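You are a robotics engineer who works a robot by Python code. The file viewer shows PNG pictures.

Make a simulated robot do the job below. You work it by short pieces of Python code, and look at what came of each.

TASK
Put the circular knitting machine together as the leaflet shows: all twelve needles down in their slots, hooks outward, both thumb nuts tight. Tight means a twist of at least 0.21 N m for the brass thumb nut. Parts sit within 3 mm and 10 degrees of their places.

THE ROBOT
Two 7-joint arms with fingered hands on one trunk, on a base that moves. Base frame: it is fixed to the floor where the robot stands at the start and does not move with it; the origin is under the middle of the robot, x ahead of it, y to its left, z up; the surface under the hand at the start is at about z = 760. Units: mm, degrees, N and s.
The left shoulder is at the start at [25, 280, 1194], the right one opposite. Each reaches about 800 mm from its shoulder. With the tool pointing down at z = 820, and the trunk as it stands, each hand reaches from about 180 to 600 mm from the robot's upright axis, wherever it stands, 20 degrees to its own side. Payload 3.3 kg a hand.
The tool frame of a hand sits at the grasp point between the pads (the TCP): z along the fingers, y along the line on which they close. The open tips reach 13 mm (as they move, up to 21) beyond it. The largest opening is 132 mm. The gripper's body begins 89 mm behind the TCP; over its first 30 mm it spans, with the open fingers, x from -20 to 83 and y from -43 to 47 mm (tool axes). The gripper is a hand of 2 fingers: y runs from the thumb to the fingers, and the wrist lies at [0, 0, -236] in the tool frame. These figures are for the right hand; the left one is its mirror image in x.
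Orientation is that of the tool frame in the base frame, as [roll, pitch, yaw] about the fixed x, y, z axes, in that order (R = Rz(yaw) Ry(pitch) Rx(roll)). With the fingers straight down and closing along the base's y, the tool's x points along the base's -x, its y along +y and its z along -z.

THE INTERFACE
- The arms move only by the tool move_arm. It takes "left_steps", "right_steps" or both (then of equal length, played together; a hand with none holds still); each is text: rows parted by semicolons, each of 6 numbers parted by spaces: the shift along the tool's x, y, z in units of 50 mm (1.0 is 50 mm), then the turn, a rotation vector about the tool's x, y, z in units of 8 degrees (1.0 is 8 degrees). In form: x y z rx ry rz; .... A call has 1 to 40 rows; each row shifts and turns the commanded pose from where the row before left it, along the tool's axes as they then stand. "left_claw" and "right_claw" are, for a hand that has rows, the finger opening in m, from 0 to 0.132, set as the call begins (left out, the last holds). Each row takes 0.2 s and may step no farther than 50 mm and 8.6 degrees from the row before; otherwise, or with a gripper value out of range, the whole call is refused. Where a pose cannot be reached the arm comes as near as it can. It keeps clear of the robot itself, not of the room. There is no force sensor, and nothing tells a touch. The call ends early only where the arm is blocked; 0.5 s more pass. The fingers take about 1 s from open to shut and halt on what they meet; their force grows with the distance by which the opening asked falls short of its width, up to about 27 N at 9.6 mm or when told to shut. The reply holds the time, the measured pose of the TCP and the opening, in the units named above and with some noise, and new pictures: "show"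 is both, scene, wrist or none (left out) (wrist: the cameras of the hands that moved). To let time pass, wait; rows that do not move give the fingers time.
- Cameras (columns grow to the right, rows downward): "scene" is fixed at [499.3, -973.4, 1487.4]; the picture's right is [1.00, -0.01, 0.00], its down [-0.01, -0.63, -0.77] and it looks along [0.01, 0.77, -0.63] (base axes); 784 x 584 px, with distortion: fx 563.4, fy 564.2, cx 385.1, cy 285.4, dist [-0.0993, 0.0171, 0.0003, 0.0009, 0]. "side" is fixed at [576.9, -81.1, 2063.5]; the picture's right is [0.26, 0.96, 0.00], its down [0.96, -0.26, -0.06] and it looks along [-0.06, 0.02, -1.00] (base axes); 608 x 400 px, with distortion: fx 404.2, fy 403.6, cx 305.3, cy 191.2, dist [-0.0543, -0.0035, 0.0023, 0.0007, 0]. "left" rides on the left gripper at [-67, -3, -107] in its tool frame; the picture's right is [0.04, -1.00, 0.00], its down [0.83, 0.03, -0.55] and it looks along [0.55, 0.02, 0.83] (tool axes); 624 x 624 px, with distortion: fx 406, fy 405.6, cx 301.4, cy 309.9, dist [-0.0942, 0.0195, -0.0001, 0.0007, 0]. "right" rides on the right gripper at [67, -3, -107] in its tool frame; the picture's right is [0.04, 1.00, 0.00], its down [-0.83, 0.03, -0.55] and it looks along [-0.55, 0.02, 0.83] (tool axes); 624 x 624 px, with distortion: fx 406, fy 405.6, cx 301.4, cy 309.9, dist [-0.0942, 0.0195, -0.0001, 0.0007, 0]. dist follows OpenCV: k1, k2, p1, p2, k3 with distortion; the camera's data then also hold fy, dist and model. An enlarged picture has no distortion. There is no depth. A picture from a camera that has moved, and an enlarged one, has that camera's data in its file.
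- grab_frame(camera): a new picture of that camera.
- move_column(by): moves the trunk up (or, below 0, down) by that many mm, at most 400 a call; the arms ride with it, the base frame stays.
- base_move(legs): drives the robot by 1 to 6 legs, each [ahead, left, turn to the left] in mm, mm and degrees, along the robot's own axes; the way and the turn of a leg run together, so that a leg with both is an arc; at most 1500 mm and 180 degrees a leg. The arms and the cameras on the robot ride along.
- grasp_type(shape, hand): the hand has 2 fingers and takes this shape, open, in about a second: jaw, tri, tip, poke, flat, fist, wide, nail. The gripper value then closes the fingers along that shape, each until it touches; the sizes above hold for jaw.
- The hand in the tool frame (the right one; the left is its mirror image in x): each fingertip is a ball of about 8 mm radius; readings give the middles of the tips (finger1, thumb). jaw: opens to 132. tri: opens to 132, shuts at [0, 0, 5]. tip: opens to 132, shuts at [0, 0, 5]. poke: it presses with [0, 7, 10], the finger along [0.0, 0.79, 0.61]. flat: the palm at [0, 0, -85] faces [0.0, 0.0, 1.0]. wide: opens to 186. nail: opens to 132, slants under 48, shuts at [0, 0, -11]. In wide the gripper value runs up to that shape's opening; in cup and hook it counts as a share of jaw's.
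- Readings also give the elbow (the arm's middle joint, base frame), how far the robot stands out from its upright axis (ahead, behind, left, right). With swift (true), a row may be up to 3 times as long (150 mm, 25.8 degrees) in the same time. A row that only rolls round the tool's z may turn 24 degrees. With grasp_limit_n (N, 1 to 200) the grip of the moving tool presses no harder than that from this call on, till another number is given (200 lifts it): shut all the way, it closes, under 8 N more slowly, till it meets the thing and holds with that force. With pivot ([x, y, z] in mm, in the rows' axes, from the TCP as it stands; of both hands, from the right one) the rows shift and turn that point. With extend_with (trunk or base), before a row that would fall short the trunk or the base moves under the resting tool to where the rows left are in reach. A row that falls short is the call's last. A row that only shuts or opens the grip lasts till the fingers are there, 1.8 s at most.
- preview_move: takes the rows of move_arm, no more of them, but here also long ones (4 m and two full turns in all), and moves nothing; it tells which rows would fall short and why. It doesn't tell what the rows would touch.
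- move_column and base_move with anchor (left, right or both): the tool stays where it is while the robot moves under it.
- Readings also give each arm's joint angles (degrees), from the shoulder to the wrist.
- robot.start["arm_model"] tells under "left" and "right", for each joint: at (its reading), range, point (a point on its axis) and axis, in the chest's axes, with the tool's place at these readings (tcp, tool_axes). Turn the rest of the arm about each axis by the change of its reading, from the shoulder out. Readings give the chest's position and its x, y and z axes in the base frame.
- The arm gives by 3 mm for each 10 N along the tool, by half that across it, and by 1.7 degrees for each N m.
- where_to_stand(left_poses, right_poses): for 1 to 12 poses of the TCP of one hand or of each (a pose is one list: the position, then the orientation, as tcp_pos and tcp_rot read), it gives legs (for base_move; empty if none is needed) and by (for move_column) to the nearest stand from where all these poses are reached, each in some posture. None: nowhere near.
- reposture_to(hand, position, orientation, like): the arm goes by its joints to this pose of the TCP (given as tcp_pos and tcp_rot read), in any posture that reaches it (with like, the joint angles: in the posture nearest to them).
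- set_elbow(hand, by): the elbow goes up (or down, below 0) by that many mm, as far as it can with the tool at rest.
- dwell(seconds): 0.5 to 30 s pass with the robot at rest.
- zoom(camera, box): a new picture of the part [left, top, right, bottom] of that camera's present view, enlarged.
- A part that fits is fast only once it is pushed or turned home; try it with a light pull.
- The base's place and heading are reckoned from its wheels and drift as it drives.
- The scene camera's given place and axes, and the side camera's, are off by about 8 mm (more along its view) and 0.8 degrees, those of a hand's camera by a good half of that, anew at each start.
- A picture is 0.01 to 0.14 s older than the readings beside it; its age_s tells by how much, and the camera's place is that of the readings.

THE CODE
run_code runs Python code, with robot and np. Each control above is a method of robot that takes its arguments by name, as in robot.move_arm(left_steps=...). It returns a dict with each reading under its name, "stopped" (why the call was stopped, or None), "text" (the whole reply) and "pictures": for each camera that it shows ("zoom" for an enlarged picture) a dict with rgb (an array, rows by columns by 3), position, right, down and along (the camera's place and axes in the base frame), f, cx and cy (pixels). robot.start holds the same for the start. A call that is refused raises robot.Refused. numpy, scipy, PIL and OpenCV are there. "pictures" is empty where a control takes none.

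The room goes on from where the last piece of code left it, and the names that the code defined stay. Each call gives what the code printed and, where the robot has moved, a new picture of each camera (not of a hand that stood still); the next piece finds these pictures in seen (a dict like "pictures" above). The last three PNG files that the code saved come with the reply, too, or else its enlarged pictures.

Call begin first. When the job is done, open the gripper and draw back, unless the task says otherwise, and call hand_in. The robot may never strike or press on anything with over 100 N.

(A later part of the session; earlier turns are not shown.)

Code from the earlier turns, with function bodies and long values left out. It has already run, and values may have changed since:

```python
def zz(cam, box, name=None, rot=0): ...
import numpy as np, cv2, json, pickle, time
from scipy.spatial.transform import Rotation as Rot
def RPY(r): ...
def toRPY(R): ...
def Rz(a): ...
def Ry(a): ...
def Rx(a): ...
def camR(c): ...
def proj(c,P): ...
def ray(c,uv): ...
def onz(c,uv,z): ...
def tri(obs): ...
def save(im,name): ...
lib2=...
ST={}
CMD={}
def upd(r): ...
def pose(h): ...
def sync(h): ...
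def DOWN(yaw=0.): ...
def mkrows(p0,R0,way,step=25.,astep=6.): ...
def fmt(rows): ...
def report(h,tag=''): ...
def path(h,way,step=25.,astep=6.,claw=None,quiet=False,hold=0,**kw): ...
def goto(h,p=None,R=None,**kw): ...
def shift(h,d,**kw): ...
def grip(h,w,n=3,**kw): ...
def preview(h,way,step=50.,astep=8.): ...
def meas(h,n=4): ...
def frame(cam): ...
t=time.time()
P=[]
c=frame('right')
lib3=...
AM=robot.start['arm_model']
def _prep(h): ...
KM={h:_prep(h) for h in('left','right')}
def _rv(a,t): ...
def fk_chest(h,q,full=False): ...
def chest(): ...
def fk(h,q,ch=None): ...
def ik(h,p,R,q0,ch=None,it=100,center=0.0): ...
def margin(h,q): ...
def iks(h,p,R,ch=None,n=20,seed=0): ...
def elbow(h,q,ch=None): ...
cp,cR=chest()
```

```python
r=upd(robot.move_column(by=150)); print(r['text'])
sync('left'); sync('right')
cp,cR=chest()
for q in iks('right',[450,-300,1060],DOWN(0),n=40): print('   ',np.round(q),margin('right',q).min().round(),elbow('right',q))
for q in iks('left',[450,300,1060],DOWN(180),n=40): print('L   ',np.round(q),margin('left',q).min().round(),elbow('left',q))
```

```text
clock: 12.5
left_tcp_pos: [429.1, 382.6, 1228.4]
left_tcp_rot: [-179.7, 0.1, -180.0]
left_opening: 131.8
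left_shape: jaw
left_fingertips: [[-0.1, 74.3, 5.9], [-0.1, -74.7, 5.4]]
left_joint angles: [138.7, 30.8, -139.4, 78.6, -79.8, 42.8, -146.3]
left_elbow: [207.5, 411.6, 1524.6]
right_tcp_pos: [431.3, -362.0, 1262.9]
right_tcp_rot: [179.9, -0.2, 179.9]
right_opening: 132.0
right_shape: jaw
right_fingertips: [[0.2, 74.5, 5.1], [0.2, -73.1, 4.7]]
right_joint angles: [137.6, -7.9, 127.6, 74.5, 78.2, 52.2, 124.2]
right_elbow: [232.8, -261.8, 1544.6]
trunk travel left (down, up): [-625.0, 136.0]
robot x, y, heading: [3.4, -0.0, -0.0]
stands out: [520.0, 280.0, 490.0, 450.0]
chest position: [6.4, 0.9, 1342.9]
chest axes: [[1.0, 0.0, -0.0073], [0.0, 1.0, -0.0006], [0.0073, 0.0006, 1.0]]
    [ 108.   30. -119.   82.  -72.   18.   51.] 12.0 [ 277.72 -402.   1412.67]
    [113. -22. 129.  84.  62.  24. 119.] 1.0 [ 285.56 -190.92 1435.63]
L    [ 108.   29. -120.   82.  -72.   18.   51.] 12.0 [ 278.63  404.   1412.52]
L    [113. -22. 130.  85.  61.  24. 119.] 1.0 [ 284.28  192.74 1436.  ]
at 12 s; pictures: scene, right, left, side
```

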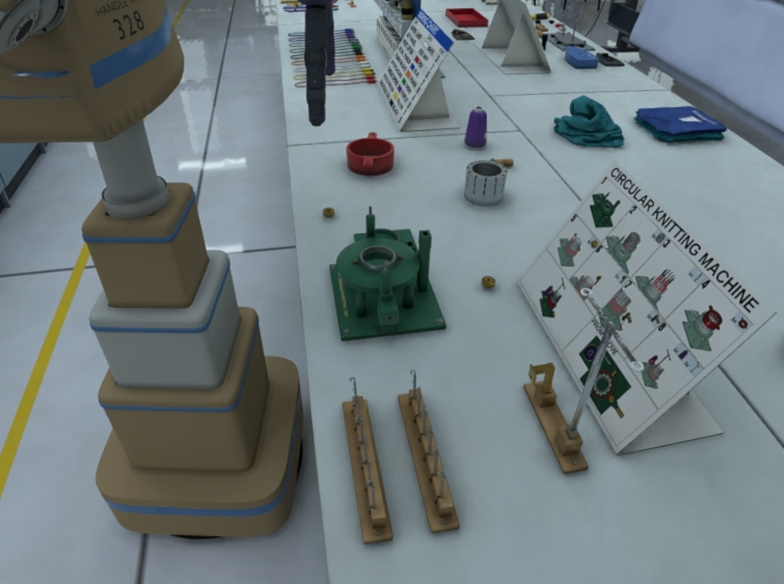

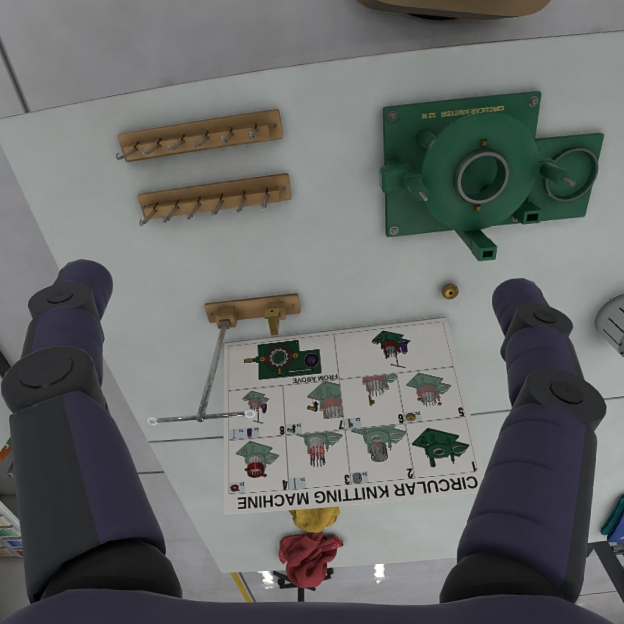

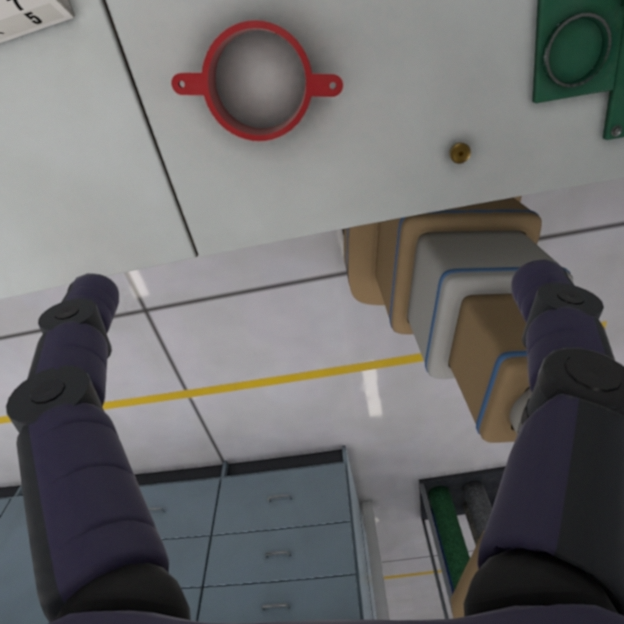

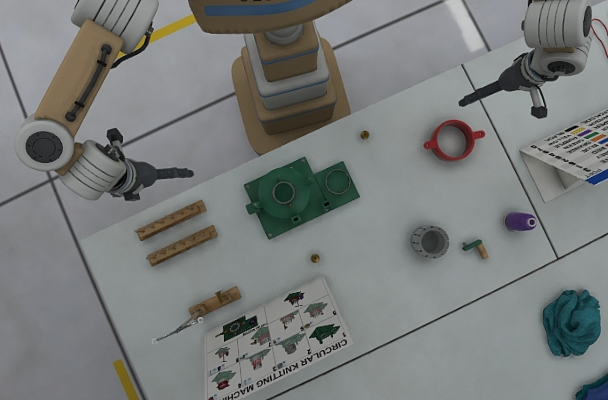

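```python
CAL={'left':[],'right':[]}
def rec(h):
    upd(robot.dwell(seconds=0.5))
    c=frame(h); d=dict(cam=c,p=np.array(ST[h+'_tcp_pos']),R=RPY(ST[h+'_tcp_rot']),q=np.array(ST[h+'_joint angles']),ch=chest(),cmd=(CMD[h][0].copy(),CMD[h][1].copy()))
    CAL[h].append(d); return d
rec('right')
poses=[([450,-330,1180],DOWN(0)),([470,-330,1120],DOWN(0)),([480,-250,1120],DOWN(-20)),([480,-400,1120],DOWN(25)),([500,-330,1130],Ry(15)@DOWN(0)),([470,-330,1130],Ry(-20)@DOWN(0)),
([480,-300,1130],Rx(-18)@DOWN(0)),([480,-330,1130],Rx(15)@DOWN(10)),([500,-400,1150],DOWN(50)),([500,-250,1150],DOWN(-30)),([520,-330,1100],DOWN(5))]
for p,R in poses:
    t=preview('right',[(p,R)])
    if 'every row' not in t: print('skip',p,t); continue
    goto('right',p,R); rec('right')
```

```text
right t 14.9 pos [ 452.8 -331.4 1179.1] rpy [ 180.     0.1 -179.8] err [ 2.8 -1.4 -0.9] [ 0.  -0.1  0.2] open 132.0 q [129 -15 130  82  68  40 118] 
 right t 16.5 pos [ 470.6 -333.  1119.2] rpy [ 180.     0.  -179.8] err [ 0.6 -3.  -0.8] [-0.   0.   0.2] open 132.0 q [120 -14 131  78  63  35 118] 
skip [480, -250, 1120] right hand would fall short: row 3 (row 3: the arm would meet the robot's body; short by 9.0 mm and 2.0 degrees; another posture of the arm reaches the last pose; with extend_with the robot looks for a place from which the rows are in reach)
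right fingertips at the last pose, as now bent (base frame): [[506.0, -183.0, 1115.0], [455.0, -322.0, 1115.0]]
 right t 19.0 pos [ 481.8 -402.  1120.5] rpy [-179.9    0.  -155.1] err [ 1.8 -2.   0.5] [-0.09 -0.04 -0.1 ] open 132.0 q [115  -2 126  64  69  37  94] 
skip [500, -330, 1130] right hand would fall short: row 3, 4 (row 3: joint 3 at its end (1 is at the shoulder); short by 18.0 mm and 7.0 degrees; another posture of the arm reaches the last pose; with extend_with the robot looks for a place from which the rows are in reach)
right fingertips at the last pose, as now bent (base frame): [[499.0, -258.0, 1125.0], [500.0, -406.0, 1125.0]]
 right t 21.8 pos [ 470.6 -331.8 1128.8] rpy [-180.    20.3 -179.9] err [ 0.6 -1.8 -1.2] [ 0.  -0.3  0.1] open 132.0 q [135 -17 144 109  40   9  95] 
skip [480, -300, 1130] right hand would fall short: row 1, 2, 3, 4 (row 1: the arm would meet the robot's body; short by 8.0 mm and 7.0 degrees; another posture of the arm reaches the last pose; with extend_with the robot looks for a place from which the rows are in reach)
right fingertips at the last pose, as now bent (base frame): [[481.0, -233.0, 1102.0], [481.0, -374.0, 1148.0]]
 right t 23.9 pos [ 481.4 -331.8 1131. ] rpy [ 165.3    2.6 -170.1] err [ 1.4 -1.8  1. ] [-0.08 -0.04  0.23] open 132.0 q [121   4 143  66  68  42 109] 
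 right t 27.2 pos [ 501.7 -400.4 1149.5] rpy [-179.9   -0.1 -129.7] err [ 1.7 -0.4 -0.5] [-0.14 -0.01  0.3 ] open 132.0 q [116   4 130  49  75  46  80] 
 right t 31.7 pos [ 499.  -250.8 1151.9] rpy [-180.    -0.2  150.4] err [-1.  -0.8  1.9] [0.1  0.17 0.4 ] open 132.0 q [124 -14 147  66  59  48 161] 
 right t 34.6 pos [ 522.  -332.2 1101.3] rpy [-180.     0.4 -174.8] err [ 2.  -2.2  1.3] [ 0.04 -0.4   0.2 ] open 132.0 q [111  -4 137  51  66  43 126]
at 35 s; pictures: scene, right, side
```

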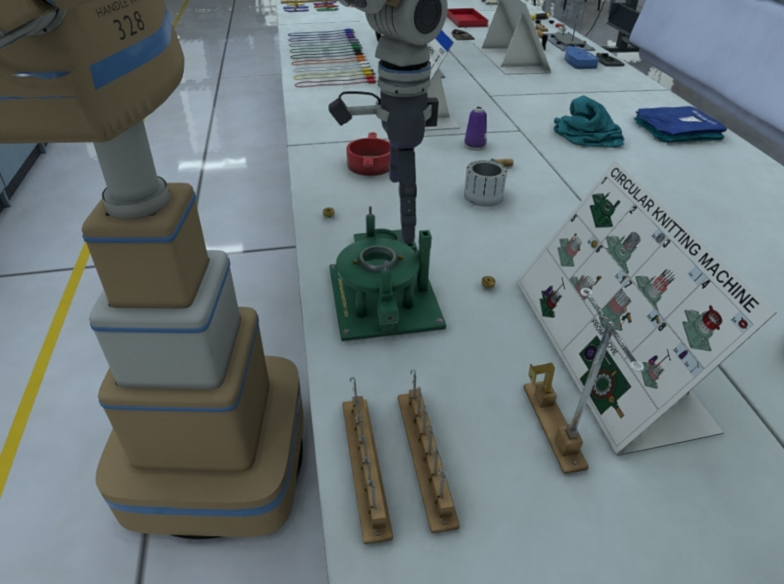

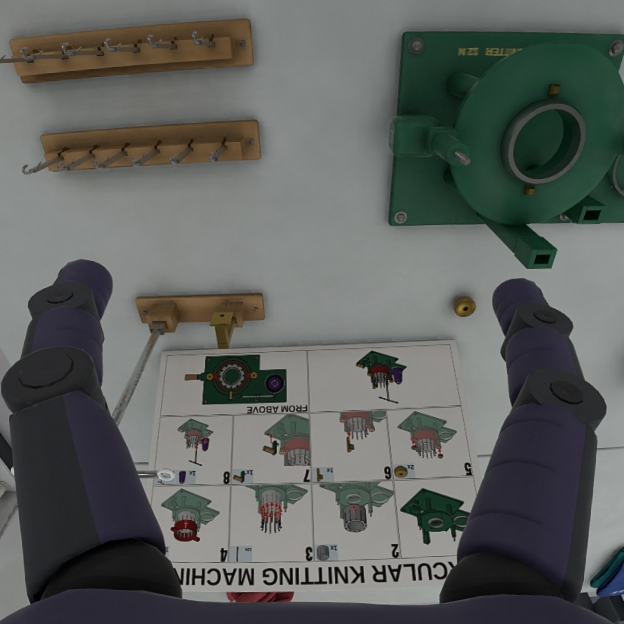

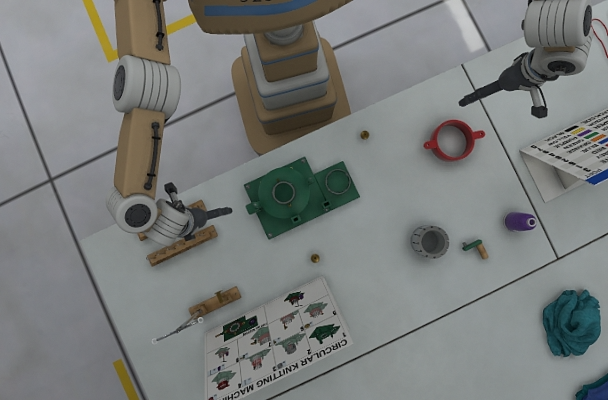

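```python
for d in CAL['right']:
    c=d['cam']; Rc=camR(c).T
    pf,Rf=fk('right',d['q'],d['ch'])
    print('cam in tool',d['R'].T@(c['position']-d['p']),Rot.from_matrix(d['R'].T@Rc).as_rotvec(degrees=True),'| in cmd',d['cmd'][1].T@(c['position']-d['cmd'][0]),Rot.from_matrix(d['cmd'][1].T@Rc).as_rotvec(degrees=True),'| in fk',Rf.T@(c['position']-pf))
lib4=r'''
from scipy.sparse import lil_matrix
def handmask(h):
    m=np.full((624,624),255,np.uint8)
    cv2.fillPoly(m,[np.array([(50,250),(120,245),(130,400),(200,570),(430,570),(485,400),(480,260),(570,245),(624,380),(624,624),(0,624),(0,350)])],0); return m
def feats(c,mask):
    g=cv2.cvtColor(c['rgb'],cv2.COLOR_RGB2GRAY); g=cv2.resize(g,None,fx=2,fy=2,interpolation=cv2.INTER_CUBIC)
    s=cv2.SIFT_create(contrastThreshold=0.02,enable_precise_upscale=True)
    k,d=s.detectAndCompute(g,cv2.resize(mask,None,fx=2,fy=2,interpolation=cv2.INTER_NEAREST))
    return (np.array([x.pt for x in k])+0.5)/2-0.5,d
def tracks(cams,mask,tol=6.):
    F=[feats(c,mask) for c in cams]; par={}
    def find(a):
        while par.setdefault(a,a)!=a: a=par[a]
        return a
    bf=cv2.BFMatcher()
    for i in range(len(cams)):
        for j in range(i+1,len(cams)):
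            for m in bf.knnMatch(F[i][1],F[j][1],k=2):
                if m[0].distance<0.68*m[1].distance:
                    a,b=F[i][0][m[0].queryIdx],F[j][0][m[0].trainIdx]
                    try: P,e=tri([(cams[i],a),(cams[j],b)])
                    except: continue
                    if max(e)<tol and 700<P[2]<1120: par[find((i,m[0].queryIdx))]=find((j,m[0].trainIdx))
    G={}
    for a in list(par): G.setdefault(find(a),[]).append(a)
    T=[]
    for g in G.values():
        if len(g)>=3 and len(set(i for i,k in g))==len(g): T.append([(i,F[i][0][k]) for i,k in g])
    return T
def withpose(c,p,Rc):
    d=dict(c); d['position']=np.array(p); d['right'],d['down'],d['along']=Rc.T; return d
def corr(c,x):
    Rc=camR(c).T
    return withpose(c,np.array(c['position'])+Rc@x[:3],Rc@Rot.from_rotvec(x[3:6],degrees=True).as_matrix())
def bundle(cams,T,sp=1.0,sa=0.1,mount=True,verbose=True):
    n=len(cams); P0=np.array([tri([(cams[i],uv) for i,uv in t])[0] for t in T])
    oi=np.array([i for t in T for i,uv in t]); oj=np.array([j for j,t in enumerate(T) for _ in t]); ouv=np.array([uv for t in T for i,uv in t])
    def f(x):
        P=x[6+6*n:].reshape(-1,3); r=np.zeros((len(oi),2))
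        for i in range(n):
            c=corr(corr(cams[i],x[6+6*i:12+6*i]),x[:6]); s=oi==i
            r[s]=proj(c,P[oj[s]])-ouv[s]
        r=r/0.3; nr=np.linalg.norm(r,axis=1,keepdims=True)+1e-9
        r=r*np.sqrt(np.log1p(nr**2/2)*2)/nr
        return np.r_[r.ravel(),(x[6:6+6*n].reshape(-1,6)/np.r_[[sp]*3,[sa]*3]).ravel(),x[:6]/(np.r_[[5]*3,[0.5]*3] if mount else 1e-3)]
    S=lil_matrix((2*len(oi)+6*n+6,6+6*n+3*len(T)),dtype=int)
    for k in range(len(oi)):
        S[2*k:2*k+2,:6]=1; S[2*k:2*k+2,6+6*oi[k]:12+6*oi[k]]=1; S[2*k:2*k+2,6+6*n+3*oj[k]:9+6*n+3*oj[k]]=1
    for k in range(6*n): S[2*len(oi)+k,6+k]=1
    for k in range(6): S[2*len(oi)+6*n+k,k]=1
    from scipy.optimize._numdiff import approx_derivative, group_columns
    from scipy.sparse.linalg import spsolve
    import scipy.sparse as sps
    S=S.tocsr(); gr=group_columns(S)
    x=np.r_[np.zeros(6+6*n),P0.ravel()]; lam=1e-4; r=f(x)
    for it in range(60):
        J=approx_derivative(f,x,method='2-point',abs_step=1e-4,sparsity=(S,gr),f0=r); H=(J.T@J).tocsc(); g=J.T@r
        for k in range(8):
            dx=-spsolve(H+lam*sps.diags(H.diagonal()),g); r2=f(x+dx)
            if r2@r2<r@r: break
            lam*=10
        else: break
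        imp=r@r-r2@r2; x=x+dx; r=r2; lam=max(lam/10,1e-9)
        if imp<0.02: break
    e=np.linalg.norm(r[:2*len(oi)].reshape(-1,2),axis=1)*0.3
    if verbose:
        print('tracks',len(T),'obs',len(oi),'median px',np.median(e),'cost',r@r,'it',it); print('mount',x[:6]); print(np.c_[x[6:6+6*n].reshape(-1,6),np.bincount(oi,minlength=n)])
    return x[:6],x[6:6+6*n].reshape(-1,6),x[6+6*n:].reshape(-1,3)
'''
open('lib4.py','w').write(lib4); exec(lib4)
cams=[d['cam'] for d in CAL['right']]
t=time.time(); T=tracks(cams,handmask('right')); print(len(T),time.time()-t)
m,dd,P=bundle(cams,T); print(time.time()-t)
m,dd,P=bundle(cams,T,0.05,0.005)
```

```text
cam in tool [  64.28   -4.03 -106.1 ] [-26.69 -25.54  84.86] | in cmd [  64.66   -4.23 -106.48] [-26.77 -25.62  84.84] | in fk [  60.54   -5.21 -103.84]
cam in tool [  66.32   -3.78 -107.32] [-26.72 -25.55  85.07] | in cmd [  64.3   -5.4 -105.6] [-26.82 -25.6   84.95] | in fk [  60.88   -4.76 -103.64]
cam in tool [  65.02   -3.29 -106.21] [-26.74 -25.69  84.89] | in cmd [  63.7   -6.  -105.6] [-26.83 -25.74  84.77] | in fk [  60.77   -4.56 -103.78]
cam in tool [  65.69   -2.77 -105.9 ] [-26.6  -25.57  84.98] | in cmd [  64.78   -4.99 -106.5 ] [-26.5  -25.67  85.05] | in fk [  63.52   -5.56 -104.41]
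cam in tool [  66.31   -2.47 -106.23] [-26.52 -25.69  84.87] | in cmd [  66.82   -4.6  -104.99] [-26.84 -25.68  84.7 ] | in fk [  63.47   -4.57 -101.5 ]
cam in tool [  66.97   -4.69 -106.03] [-26.63 -25.58  84.98] | in cmd [  65.87   -6.73 -107.23] [-26.66 -25.61  84.7 ] | in fk [  61.89   -5.92 -104.75]
cam in tool [  66.81   -3.38 -107.88] [-26.7  -25.47  84.89] | in cmd [  65.87   -4.88 -107.6 ] [-26.6  -25.38  84.59] | in fk [  63.14   -6.99 -104.93]
cam in tool [  64.53   -1.93 -105.59] [-26.59 -25.73  84.98] | in cmd [  64.88   -3.63 -107.6 ] [-26.58 -25.53  84.61] | in fk [  61.49   -1.1  -104.13]
cam in tool [  66.86   -2.38 -105.27] [-26.55 -25.43  84.84] | in cmd [  65.79   -5.09 -106.1 ] [-26.89 -25.69  84.58] | in fk [  62.68   -4.6  -103.14]
1482 28.513965606689453
tracks 1482 obs 6567 median px 0.1333921914216103 cost 6448.007427356446 it 22
mount [-2.41 -0.18 -4.18 -0.08  0.53 -0.43]
[[  0.16  -0.19   0.41   0.01  -0.02  -0.08 742.  ]
 [  0.05   0.26  -0.16  -0.01  -0.03  -0.1  928.  ]
 [  0.23  -0.18  -0.91   0.12  -0.     0.07 839.  ]
 [ -0.47   0.35   0.04  -0.03   0.12  -0.02 707.  ]
 [  0.     0.05  -0.64   0.02   0.04   0.14 799.  ]
 [  0.85   0.28   0.15   0.04   0.03   0.08 785.  ]
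 [ -0.71  -1.01   0.92  -0.11   0.     0.04 360.  ]
 [ -0.32  -0.47   0.1   -0.01  -0.12  -0.15 614.  ]
 [  0.1    0.92  -0.07  -0.04   0.     0.   793.  ]]
46.93768262863159
tracks 1482 obs 6567 median px 0.16393541184355348 cost 8360.256115101549 it 31
mount [-2.38 -1.41 -3.74 -0.11  0.35 -0.25]
[[  0.06  -0.1    0.02   0.01   0.01  -0.02 742.  ]
 [  0.06   0.17  -0.08  -0.03   0.    -0.04 928.  ]
 [  0.02  -0.46  -0.11   0.05   0.     0.03 839.  ]
 [  0.23   0.06  -0.05  -0.01   0.02  -0.01 707.  ]
 [ -0.02  -0.14  -0.18   0.01  -0.     0.02 799.  ]
 [  0.26   0.16   0.07  -0.01   0.02   0.01 785.  ]
 [ -0.27  -0.32   0.11   0.03  -0.03   0.02 360.  ]
 [ -0.25  -0.05   0.16   0.    -0.03  -0.01 614.  ]
 [ -0.09   0.69   0.06  -0.06  -0.01   0.01 793.  ]]
at 35 s; pictures: none, as the robot has not moved
```

```python
goto('right',[440,-340,1200],DOWN(0))
sol=iks('right',[440,-340,1200],DOWN(0),n=30)
for q in sol: print(np.round(q),margin('right',q).min())
try:
    r=upd(robot.reposture_to(hand='right',position=[440,-340,1200],orientation=[180,0,180],like=[120,35,-115,85,-75,25,50]))
    CMD['right']=(np.array([440.,-340,1200]),DOWN(0)); report('right')
except Exception as e: print(e)
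```

```text
right t 36.8 pos [ 440.2 -341.3 1199. ] rpy [ 180.     0.1 -179.8] err [ 0.2 -1.3 -1. ] [ 0.  -0.1  0.2] open 132.0 q [132 -14 127  83  70  42 117] 
[132. -13. 131.  82.  67.  44. 117.] 9.869122190756514
[ 136.   25. -143.   82.  -67.   44.   46.] 4.331933010611436
it found no way there; nothing moved
at 37 s; pictures: scene, right, side
```

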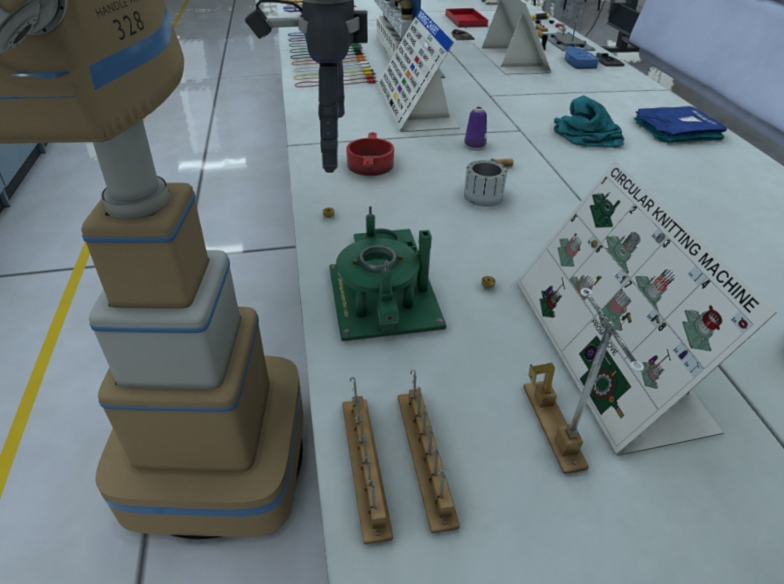

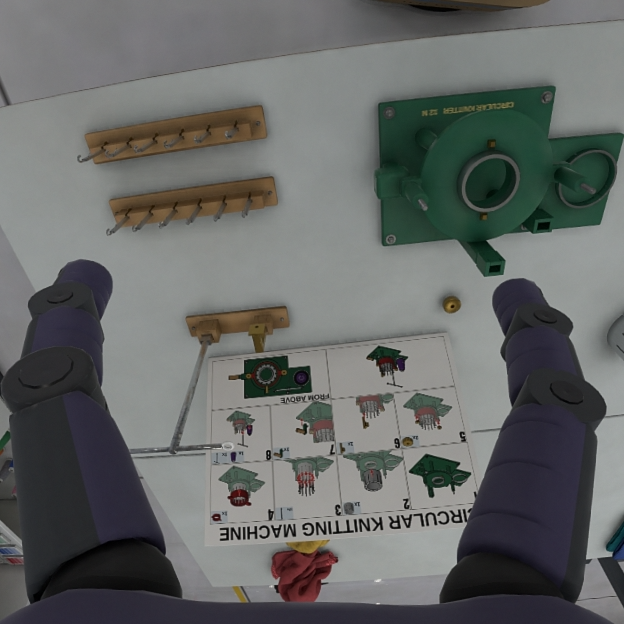

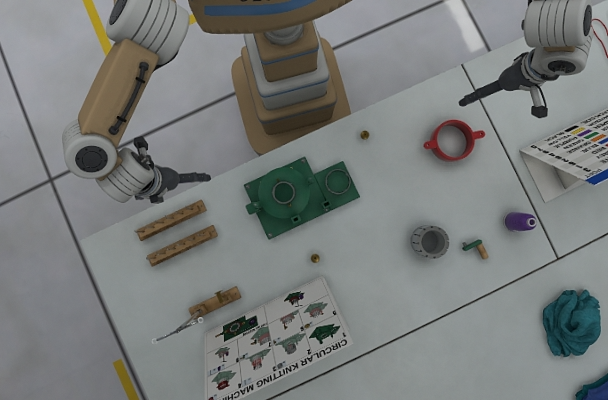

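```python
MOUNT={'right':np.array([-2.41,-0.18,-4.18,-0.08,0.53,-0.43]),'left':np.zeros(6)}
def Z(cam,box,name=None):
    p=robot.zoom(camera=cam,box=[int(round(b)) for b in box])['pictures']['zoom']
    if cam in MOUNT: p=corr(p,MOUNT[cam])
    if name: save(p['rgb'],name)
    return p
def F(cam):
    p=frame(cam)
    return corr(p,MOUNT[cam]) if cam in MOUNT else p
A1=Z('right',[370,60,624,314],'a.png'); A2=Z('right',[70,70,290,290],'b.png')
goto('right',[440,-400,1050],DOWN(8))
B0=F('right')
```

```text
right t 39.3 pos [ 442.1 -402.9 1051.1] rpy [-179.8   -0.1 -172. ] err [ 2.1 -2.9  1.1] [-0.21  0.07  0.  ] open 132.0 q [111  -8 124  82  61  24  98]
at 39 s; pictures: scene, right, side, a.png, b.png
```

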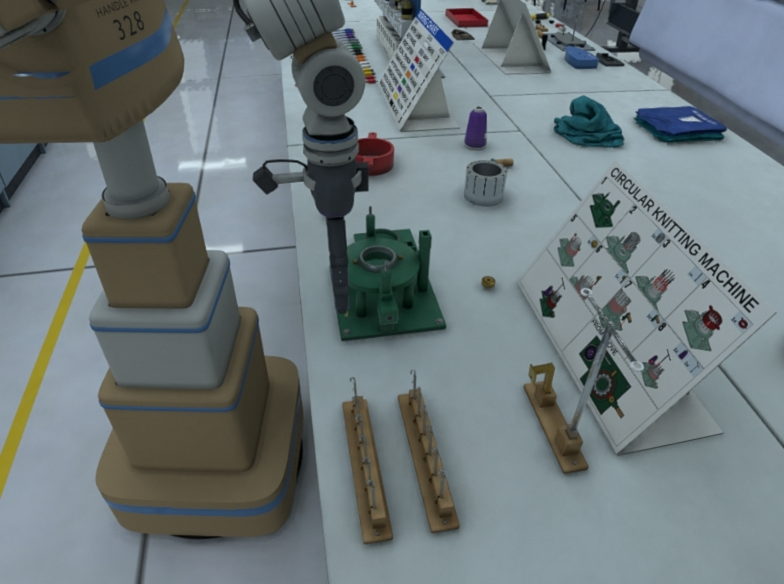

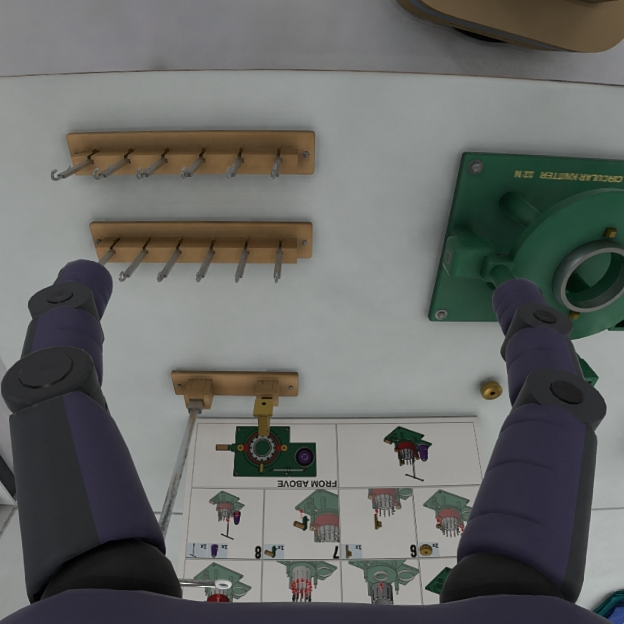

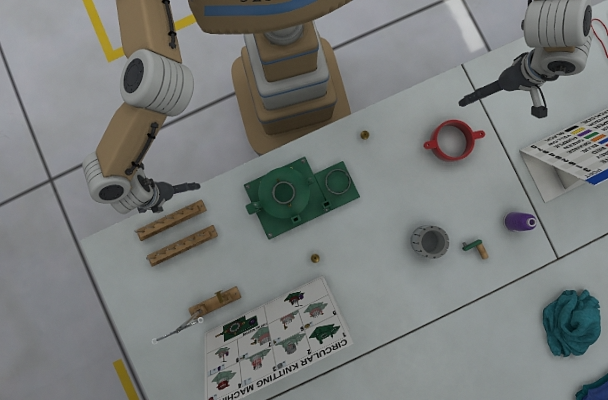

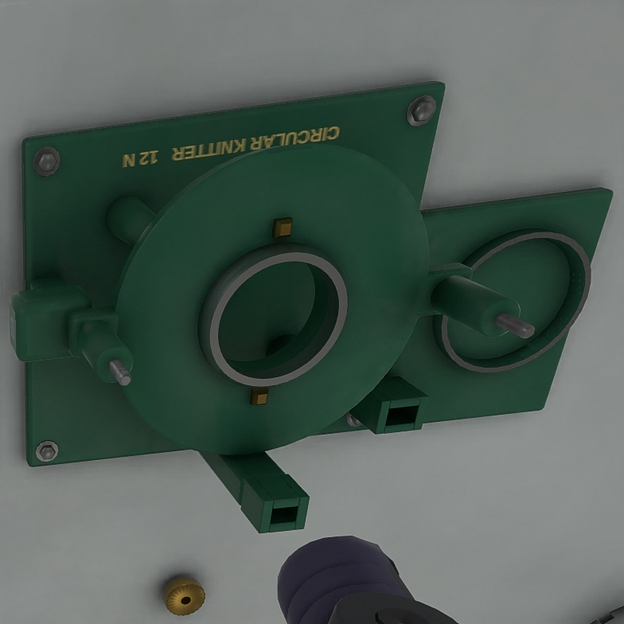

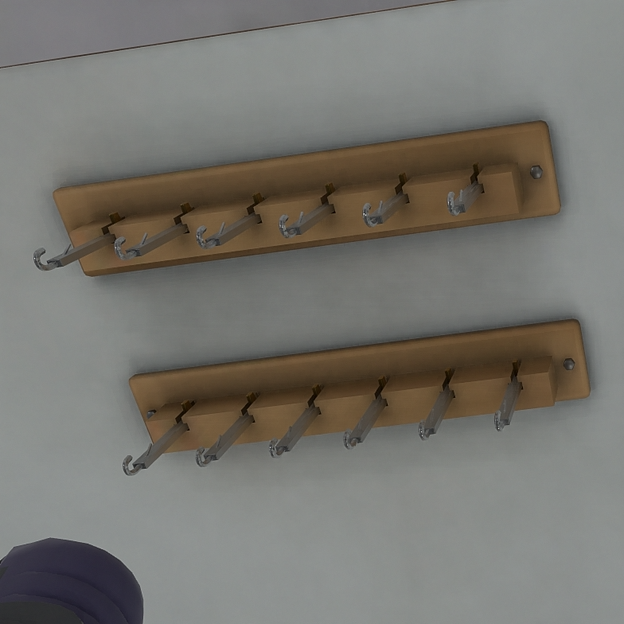

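```python
B1=Z('right',[40,90,320,320]); B2=Z('right',[420,140,624,344]); B3=Z('right',[160,330,310,480])
print(tri([(A2,(536,172)),(B1,proj(B1,onz(A2,(536,172),768))[0])]))
print(preview('right',[([400,-430,960],DOWN(8))]))
goto('right',[400,-430,960],DOWN(8))
C0=F('right')
S1=Z('scene',[335,365,455,545],'a.png')
```

```text
(array([ 458.7, -396.8,  768. ]), [0.0, 0.0])
every row is in reach
right fingertips at the last pose, as now bent (base frame): [[391.0, -360.0, 955.0], [412.0, -506.0, 956.0]]
 right t 40.8 pos [ 399.8 -433.   961.3] rpy [-179.9   -0.1 -172. ] err [-0.2 -3.   1.3] [-0.11  0.09  0.  ] open 132.0 q [ 99  -5 125  86  56  10  90]
at 41 s; pictures: scene, right, side, a.png
```

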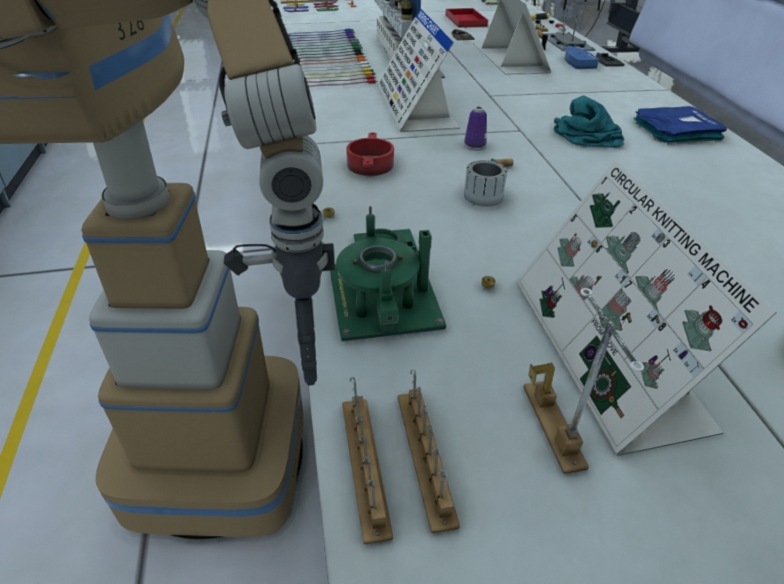

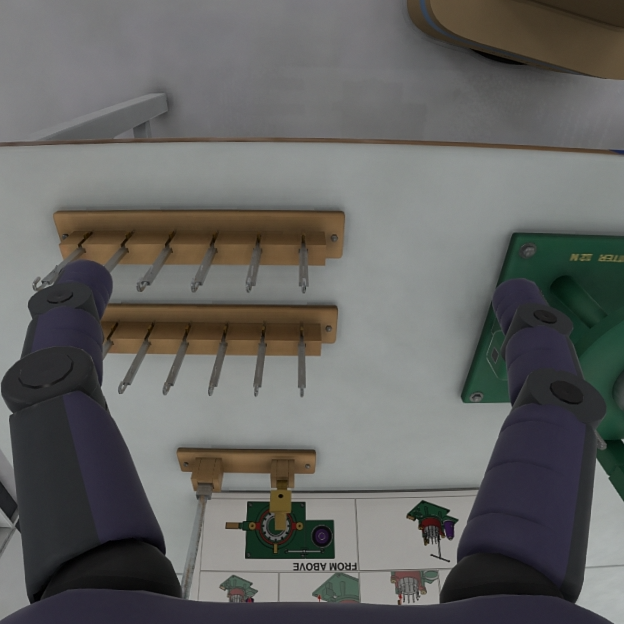

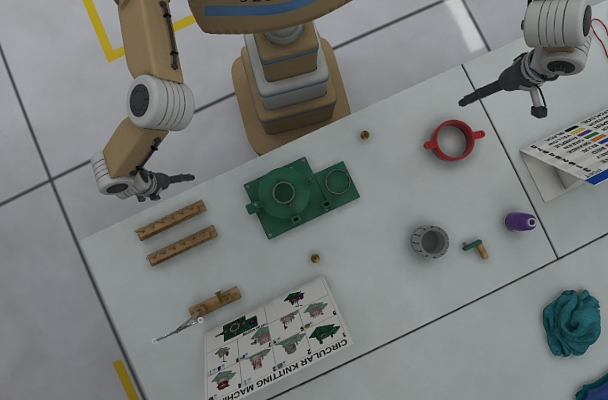

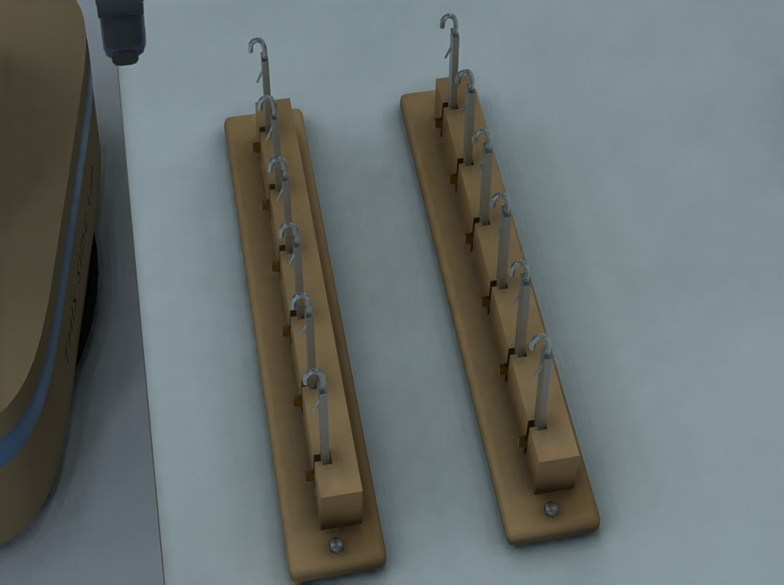

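```python
C1=Z('right',[240,205,344,309],'a.png'); C2=Z('right',[120,205,224,309],'b.png'); C3=Z('right',[170,430,330,590],'c.png')
C4=Z('right',[40,150,350,460])
```

```text
at 41 s; pictures: a.png, b.png, c.png
```

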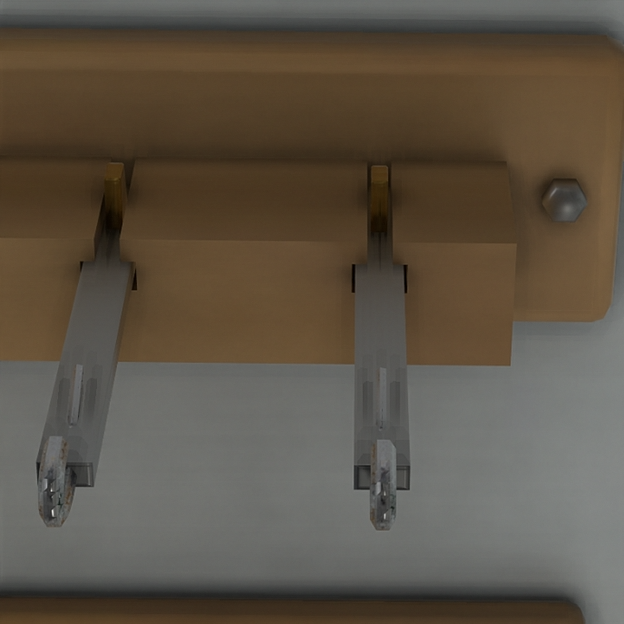

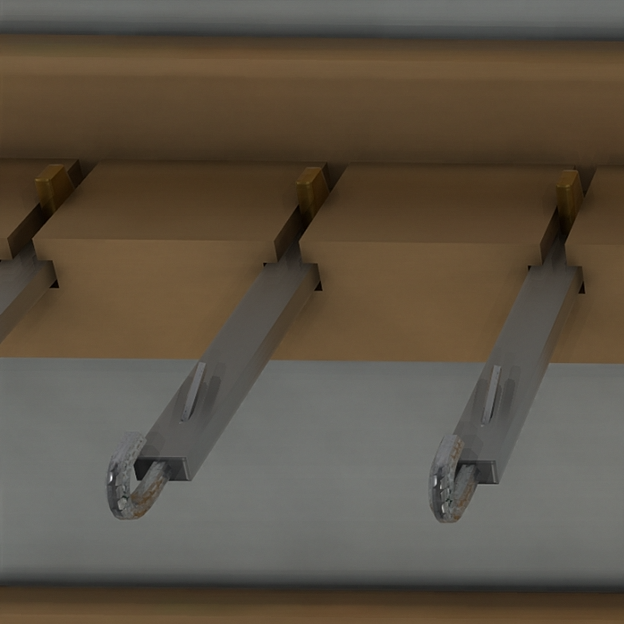

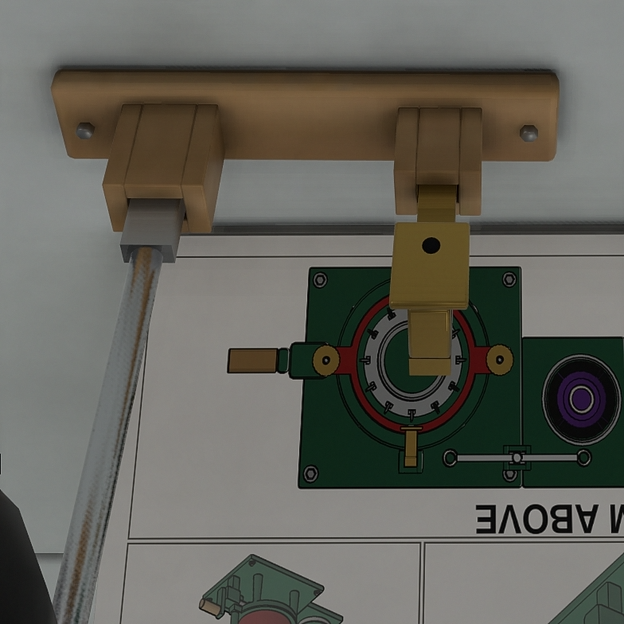

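```python
save(B1['rgb'],'a.png'); save(B2['rgb'],'b.png'); save(C4['rgb'],'c.png')
```

```text
at 41 s; pictures: a.png, b.png, c.png
```

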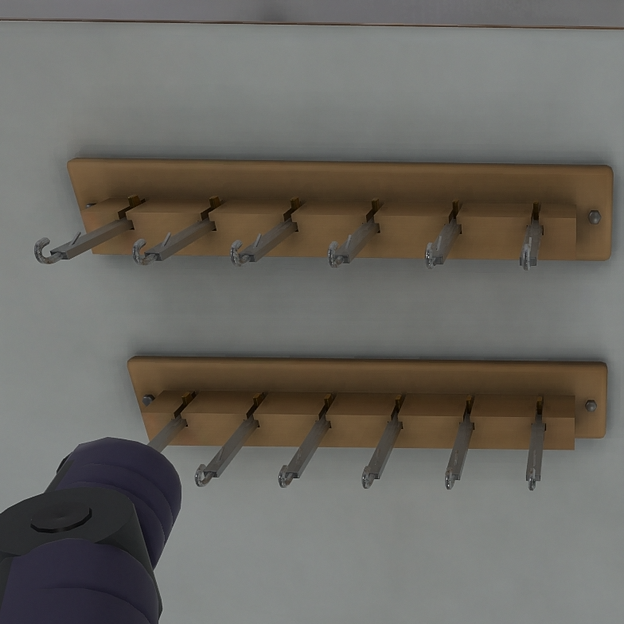

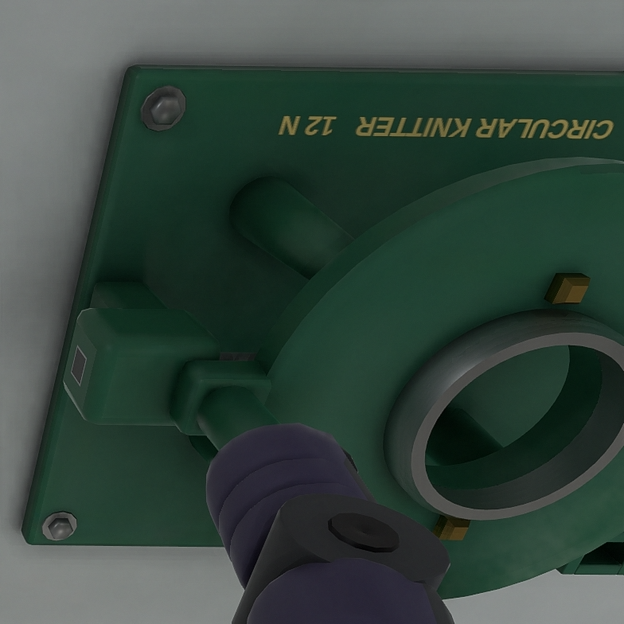

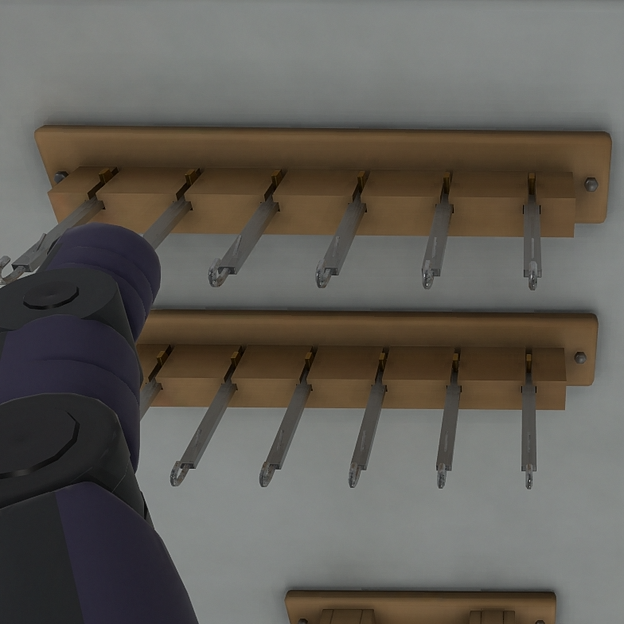

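```python
print('screwA',tri([(A2,(536,172)),(B1,(594,217)),(C4,(590.5,184.5)),(C1,(565,200))]))
print('screwB',tri([(A2,(569,364)),(B1,(590.5,406.5)),(C4,(580,358))]))
print('rackA top corner',tri([(A2,(515,172)),(B1,(576,219)),(C4,(576,198)),(C1,(516,243))]))
print('n1 top',tri([(A2,(455,213)),(B1,(527,268)),(C4,(533,289)),(C1,(383,524))]))
print('n1 shank top',tri([(B1,(530,262)),(C1,(382,477))]))
print('bolt1',tri([(A1,(47,160)),(B2,(163,106))]))
print('bolt2',tri([(A1,(46,452)),(B2,(59,526))]))
print('key1',tri([(A1,(284,229)),(B2,(573,292))]))
cams=[corr(d['cam'],MOUNT['right']) for d in CAL['right']]
c0=corr(robot.start['pictures']['right'],MOUNT['right'])
for nm,a,b in [('stud1',(124,380),(463,160)),('key2',(261,398),(529,191)),('post',(284,515),(542,259)),('mast',(403,416),(591,213)),('nut',(185,599),(466,307))]:
    print(nm,tri([(A1,a),(cams[-1],b)]))
print('stud2',tri([(A1,(527,330)),(cams[0],(569,182))]))
for uv in [(0,76),(300,70),(600,82)]: print('edge',onz(B0,uv,760))
for uv in [(355,465),(410,465),(355,489),(410,489)]: print(onz(C1,uv,850))
for uv in [(352,264),(407,265),(352,293),(407,293),(368,240),(393,240)]: print(onz(C1,uv,795))
```

```text
screwA (array([ 458.11, -396.63,  765.84]), [0.98, 0.89, 0.09, 0.2])
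screwB (array([ 547.63, -380.43,  765.47]), [0.41, 0.47, 0.07])
rackA top corner (array([ 455.75, -404.72,  787.45]), [0.51, 0.86, 0.21, 0.32])
n1 top (array([ 461.41, -421.47,  852.96]), [0.6, 0.94, 0.31, 0.18])
n1 shank top (array([ 461.04, -421.19,  843.36]), [0.57, 0.57])
bolt1 (array([ 434.85, -235.82,  770.53]), [0.83, 0.83])
bolt2 (array([ 604.62, -205.27,  769.66]), [0.95, 0.95])
key1 (array([ 448.12, -135.59,  855.43]), [0.79, 0.79])
stud1 (array([ 503.75, -218.27,  919.2 ]), [1.77, 1.77])
key2 (array([ 530.22, -122.6 ,  857.31]), [1.34, 1.34])
post (array([ 573.39, -115.73,  906.19]), [0.96, 0.96])
mast (array([551.46, -13.79, 811.41]), [2.38, 2.38])
nut (array([699.04, -95.78, 789.69]), [1.59, 1.59])
stud2 (array([460.05, -85.67, 969.83]), [0.04, 0.04])
edge [ 435.6  -684.03  760.  ]
edge [ 388.04 -415.54  760.  ]
edge [ 337.61 -145.99  760.  ]
[ 456.67 -425.55  850.  ]
[ 455.59 -419.89  850.  ]
[ 459.53 -425.01  850.  ]
[ 458.44 -419.31  850.  ]
[ 459.35 -425.49  795.  ]
[ 458.2  -418.75  795.  ]
[ 463.24 -424.75  795.  ]
[ 461.95 -417.99  795.  ]
[ 455.8  -424.15  795.  ]
[ 455.22 -421.12  795.  ]
at 41 s; pictures: none, as the robot has not moved
```

```python
goto('right',[440,-380,1200],DOWN(0),step=35)
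Rt=Ry(-60)@DOWN(0); print(Rt[:,2])
for q in iks('right',[600,-330,1200],Rt,n=30): print(np.round(q),margin('right',q).min(),elbow('right',q))
def repost(h,p,R,like):
    try:
        r=upd(robot.reposture_to(hand=h,position=[float(x) for x in p],orientation=[float(x) for x in toRPY(R)],like=[float(x) for x in like]))
        CMD[h]=(np.array(p,float),R); report(h); return True
    except robot.Refused as e: print('refused',e); return False
q,e,a=ik('right',[600,-330,1200],Rt,[30,10,0,90,0,-60,-90]); print(q,e,a)
repost('right',[600,-330,1200],Rt,q)
```

```text
right t 43.6 pos [ 441.3 -381.  1199.7] rpy [-179.7    0.1 -179.8] err [ 1.3 -1.  -0.3] [-0.3 -0.1  0.2] open 132.0 q [130 -10 123  80  72  42 114] 
[ 0.87  0.   -0.5 ]
[ 84.  55. -76. 105. -51. -42.  30.] 33.210430760321564 [ 212.66 -500.76 1331.87]
[ 74.  53. -61. 104. -56. -45.  25.] 28.233928487001236 [ 213.9  -496.15 1302.8 ]
[ 40.  -3.  25. 105. -49. -83. -66.] 19.739051471556362 [ 229.04 -274.76 1137.3 ]
[ 38.  -6.  21. 107. -25. -83. -87.] 17.12127732734148 [ 221.2  -259.83 1130.56]
[-53. 138.  38. 107. -25. -32.  52.] 9.484580538968856 [ 216.5  -462.8  1462.42]
[ 37.79  -6.15  20.24 106.94 -20.31 -83.47 -90.73] 3.319690011644951e-08 1.202006701335876e-08
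refused it found no way there; nothing moved
at 44 s; pictures: scene, right, side
```

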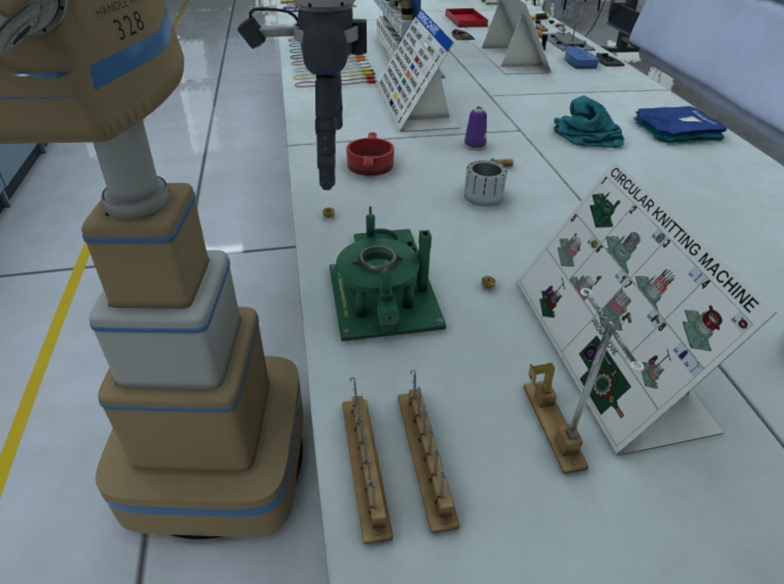

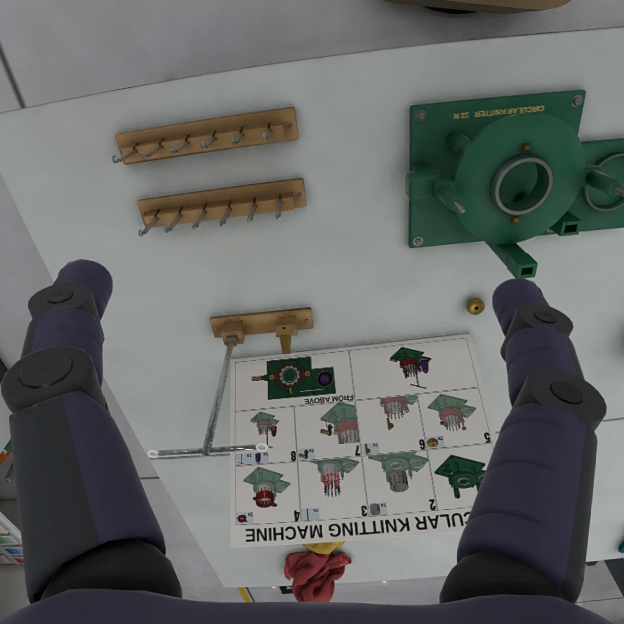

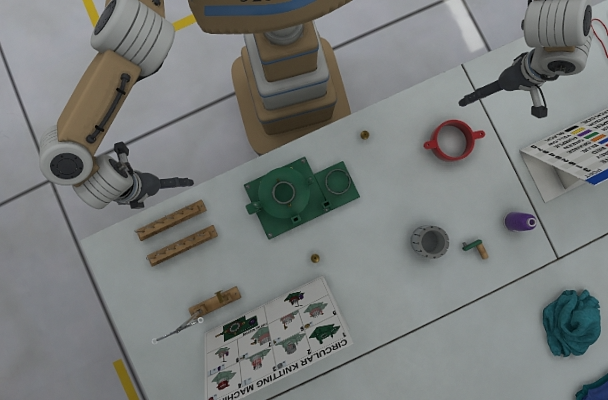

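```python
q0=np.array(ST['right_joint angles'])
def showpath(h,qs,n=4):
    for a,b in zip(qs[:-1],qs[1:]):
        for s in np.linspace(0,1,n+1)[1:]:
            q=np.array(a)*(1-s)+np.array(b)*s; p,R=fk(h,q); cp,cR=chest(); pts=cp+fk_chest(h,q,True)[2]@cR.T
            print(np.round(q),'tcp',p.round(),'z',R[:,2],'elb',pts[3].round(),'wr',pts[5].round())
showpath('right',[q0,[38,-6,21,107,-25,-83,-87]],8)
print()
showpath('right',[q0,[100,5,95,60,50,0,60],[70,15,50,60,20,-50,0],[55,20,0,70,-20,-75,-40],[70,40,-50,75,-60,-50,10]],3)
```

```text
[118.  -9. 111.  83.  60.  26.  89.] tcp [ 451. -499. 1163.] z [ 0.11 -0.25 -0.96] elb [ 284. -258. 1471.] wr [ 425. -439. 1391.]
[107.  -9.  98.  87.  48.  11.  64.] tcp [ 443. -624. 1176.] z [ 0.17 -0.58 -0.8 ] elb [ 303. -262. 1423.] wr [ 402. -487. 1364.]
[95. -8. 85. 90. 36. -5. 39.] tcp [ 439. -713. 1244.] z [ 0.25 -0.84 -0.49] elb [ 313. -265. 1372.] wr [ 380. -516. 1359.]
[ 84.  -8.  72.  93.  24. -20.  14.] tcp [ 465. -735. 1337.] z [ 0.41 -0.9  -0.13] elb [ 313. -266. 1320.] wr [ 367. -522. 1368.]
[ 72.  -7.  59.  97.  11. -36. -11.] tcp [ 524. -679. 1403.] z [ 0.66 -0.75  0.1 ] elb [ 304. -266. 1268.] wr [ 369. -503. 1379.]
[ 61.  -7.  47. 100.  -1. -52. -37.] tcp [ 590. -568. 1402.] z [ 0.89 -0.45  0.1 ] elb [ 286. -265. 1218.] wr [ 380. -460. 1379.]
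[ 49.  -6.  34. 104. -13. -67. -62.] tcp [ 624. -438. 1326.] z [ 0.98 -0.16 -0.14] elb [ 258. -262. 1172.] wr [ 393. -400. 1359.]
[ 38.  -6.  21. 107. -25. -83. -87.] tcp [ 601. -328. 1203.] z [ 0.87  0.   -0.49] elb [ 221. -259. 1130.] wr [ 394. -328. 1319.]

[120.  -5. 114.  73.  65.  28.  96.] tcp [ 486. -476. 1176.] z [ 0.17 -0.16 -0.97] elb [ 282. -280. 1478.] wr [ 446. -438. 1406.]
[110.   0. 104.  67.  57.  14.  78.] tcp [ 519. -575. 1164.] z [ 0.3  -0.35 -0.89] elb [ 299. -307. 1435.] wr [ 448. -491. 1373.]
[100.   5.  95.  60.  50.   0.  60.] tcp [ 543. -658. 1165.] z [ 0.41 -0.52 -0.75] elb [ 306. -333. 1391.] wr [ 445. -536. 1343.]
[ 90.   8.  80.  60.  40. -17.  40.] tcp [ 548. -737. 1215.] z [ 0.52 -0.68 -0.52] elb [ 306. -349. 1348.] wr [ 425. -578. 1339.]
[ 80.  12.  65.  60.  30. -33.  20.] tcp [ 576. -751. 1260.] z [ 0.67 -0.66 -0.35] elb [ 300. -363. 1306.] wr [ 418. -596. 1343.]
[ 70.  15.  50.  60.  20. -50.   0.] tcp [ 613. -706. 1254.] z [ 0.79 -0.49 -0.37] elb [ 287. -376. 1266.] wr [ 427. -590. 1342.]
[ 65.  17.  33.  63.   7. -58. -13.] tcp [ 653. -635. 1288.] z [ 0.85 -0.38 -0.36] elb [ 280. -378. 1249.] wr [ 452. -545. 1373.]
[ 60.  18.  17.  67.  -7. -67. -27.] tcp [ 677. -541. 1261.] z [ 0.84 -0.27 -0.47] elb [ 272. -379. 1230.] wr [ 479. -477. 1373.]
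[ 55.  20.   0.  70. -20. -75. -40.] tcp [ 668. -457. 1186.] z [ 0.73 -0.26 -0.64] elb [ 262. -379. 1210.] wr [ 496. -396. 1337.]
[ 60.  27. -17.  72. -33. -67. -23.] tcp [ 689. -415. 1225.] z [ 0.82 -0.25 -0.52] elb [ 264. -403. 1235.] wr [ 495. -357. 1348.]
[ 65.  33. -33.  73. -47. -58.  -7.] tcp [ 682. -385. 1206.] z [ 0.83 -0.19 -0.53] elb [ 260. -426. 1258.] wr [ 487. -339. 1331.]
[ 70.  40. -50.  75. -60. -50.  10.] tcp [ 645. -393. 1144.] z [ 0.74 -0.19 -0.65] elb [ 251. -450. 1280.] wr [ 471. -348. 1298.]
at 44 s; pictures: none, as the robot has not moved
```

```python
for q in [[100,5,95,60,50,0,60],[70,15,50,60,20,-50,0],[55,20,0,70,-20,-75,-40],[70,40,-50,75,-60,-50,10]]:
    p,R=fk('right',q)
    if not repost('right',p,R,q): break
```

```text
right t 45.7 pos [ 542.5 -658.7 1165.4] rpy [-139.6   -8.3 -132. ] err [-0.03 -0.92  0.24] [ 0.12  0.11 -0.24] open 132.1 q [101   4  95  62  50   0  59] 
 right t 47.9 pos [ 614.  -705.2 1255.3] rpy [125.  -49.7  30.2] err [0.98 0.74 0.88] [-0.16 -0.04  0.26] open 132.1 q [ 70  14  50  62  21 -51  -1] 
 right t 50.1 pos [ 668.1 -456.3 1185.7] rpy [157.2  46.4 130.6] err [0.1  0.44 0.23] [ 0.13 -0.16 -0.02] open 132.1 q [ 55  20   1  72 -21 -76 -39] 
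 right t 51.9 pos [ 645.1 -393.1 1142.4] rpy [-173.9   49.4  173.8] err [ 0.56 -1.22 -0.79] [ 0.12 -0.16  0.09] open 132.1 q [ 68  40 -47  77 -61 -52  10]
at 52 s; pictures: scene, right, side
```

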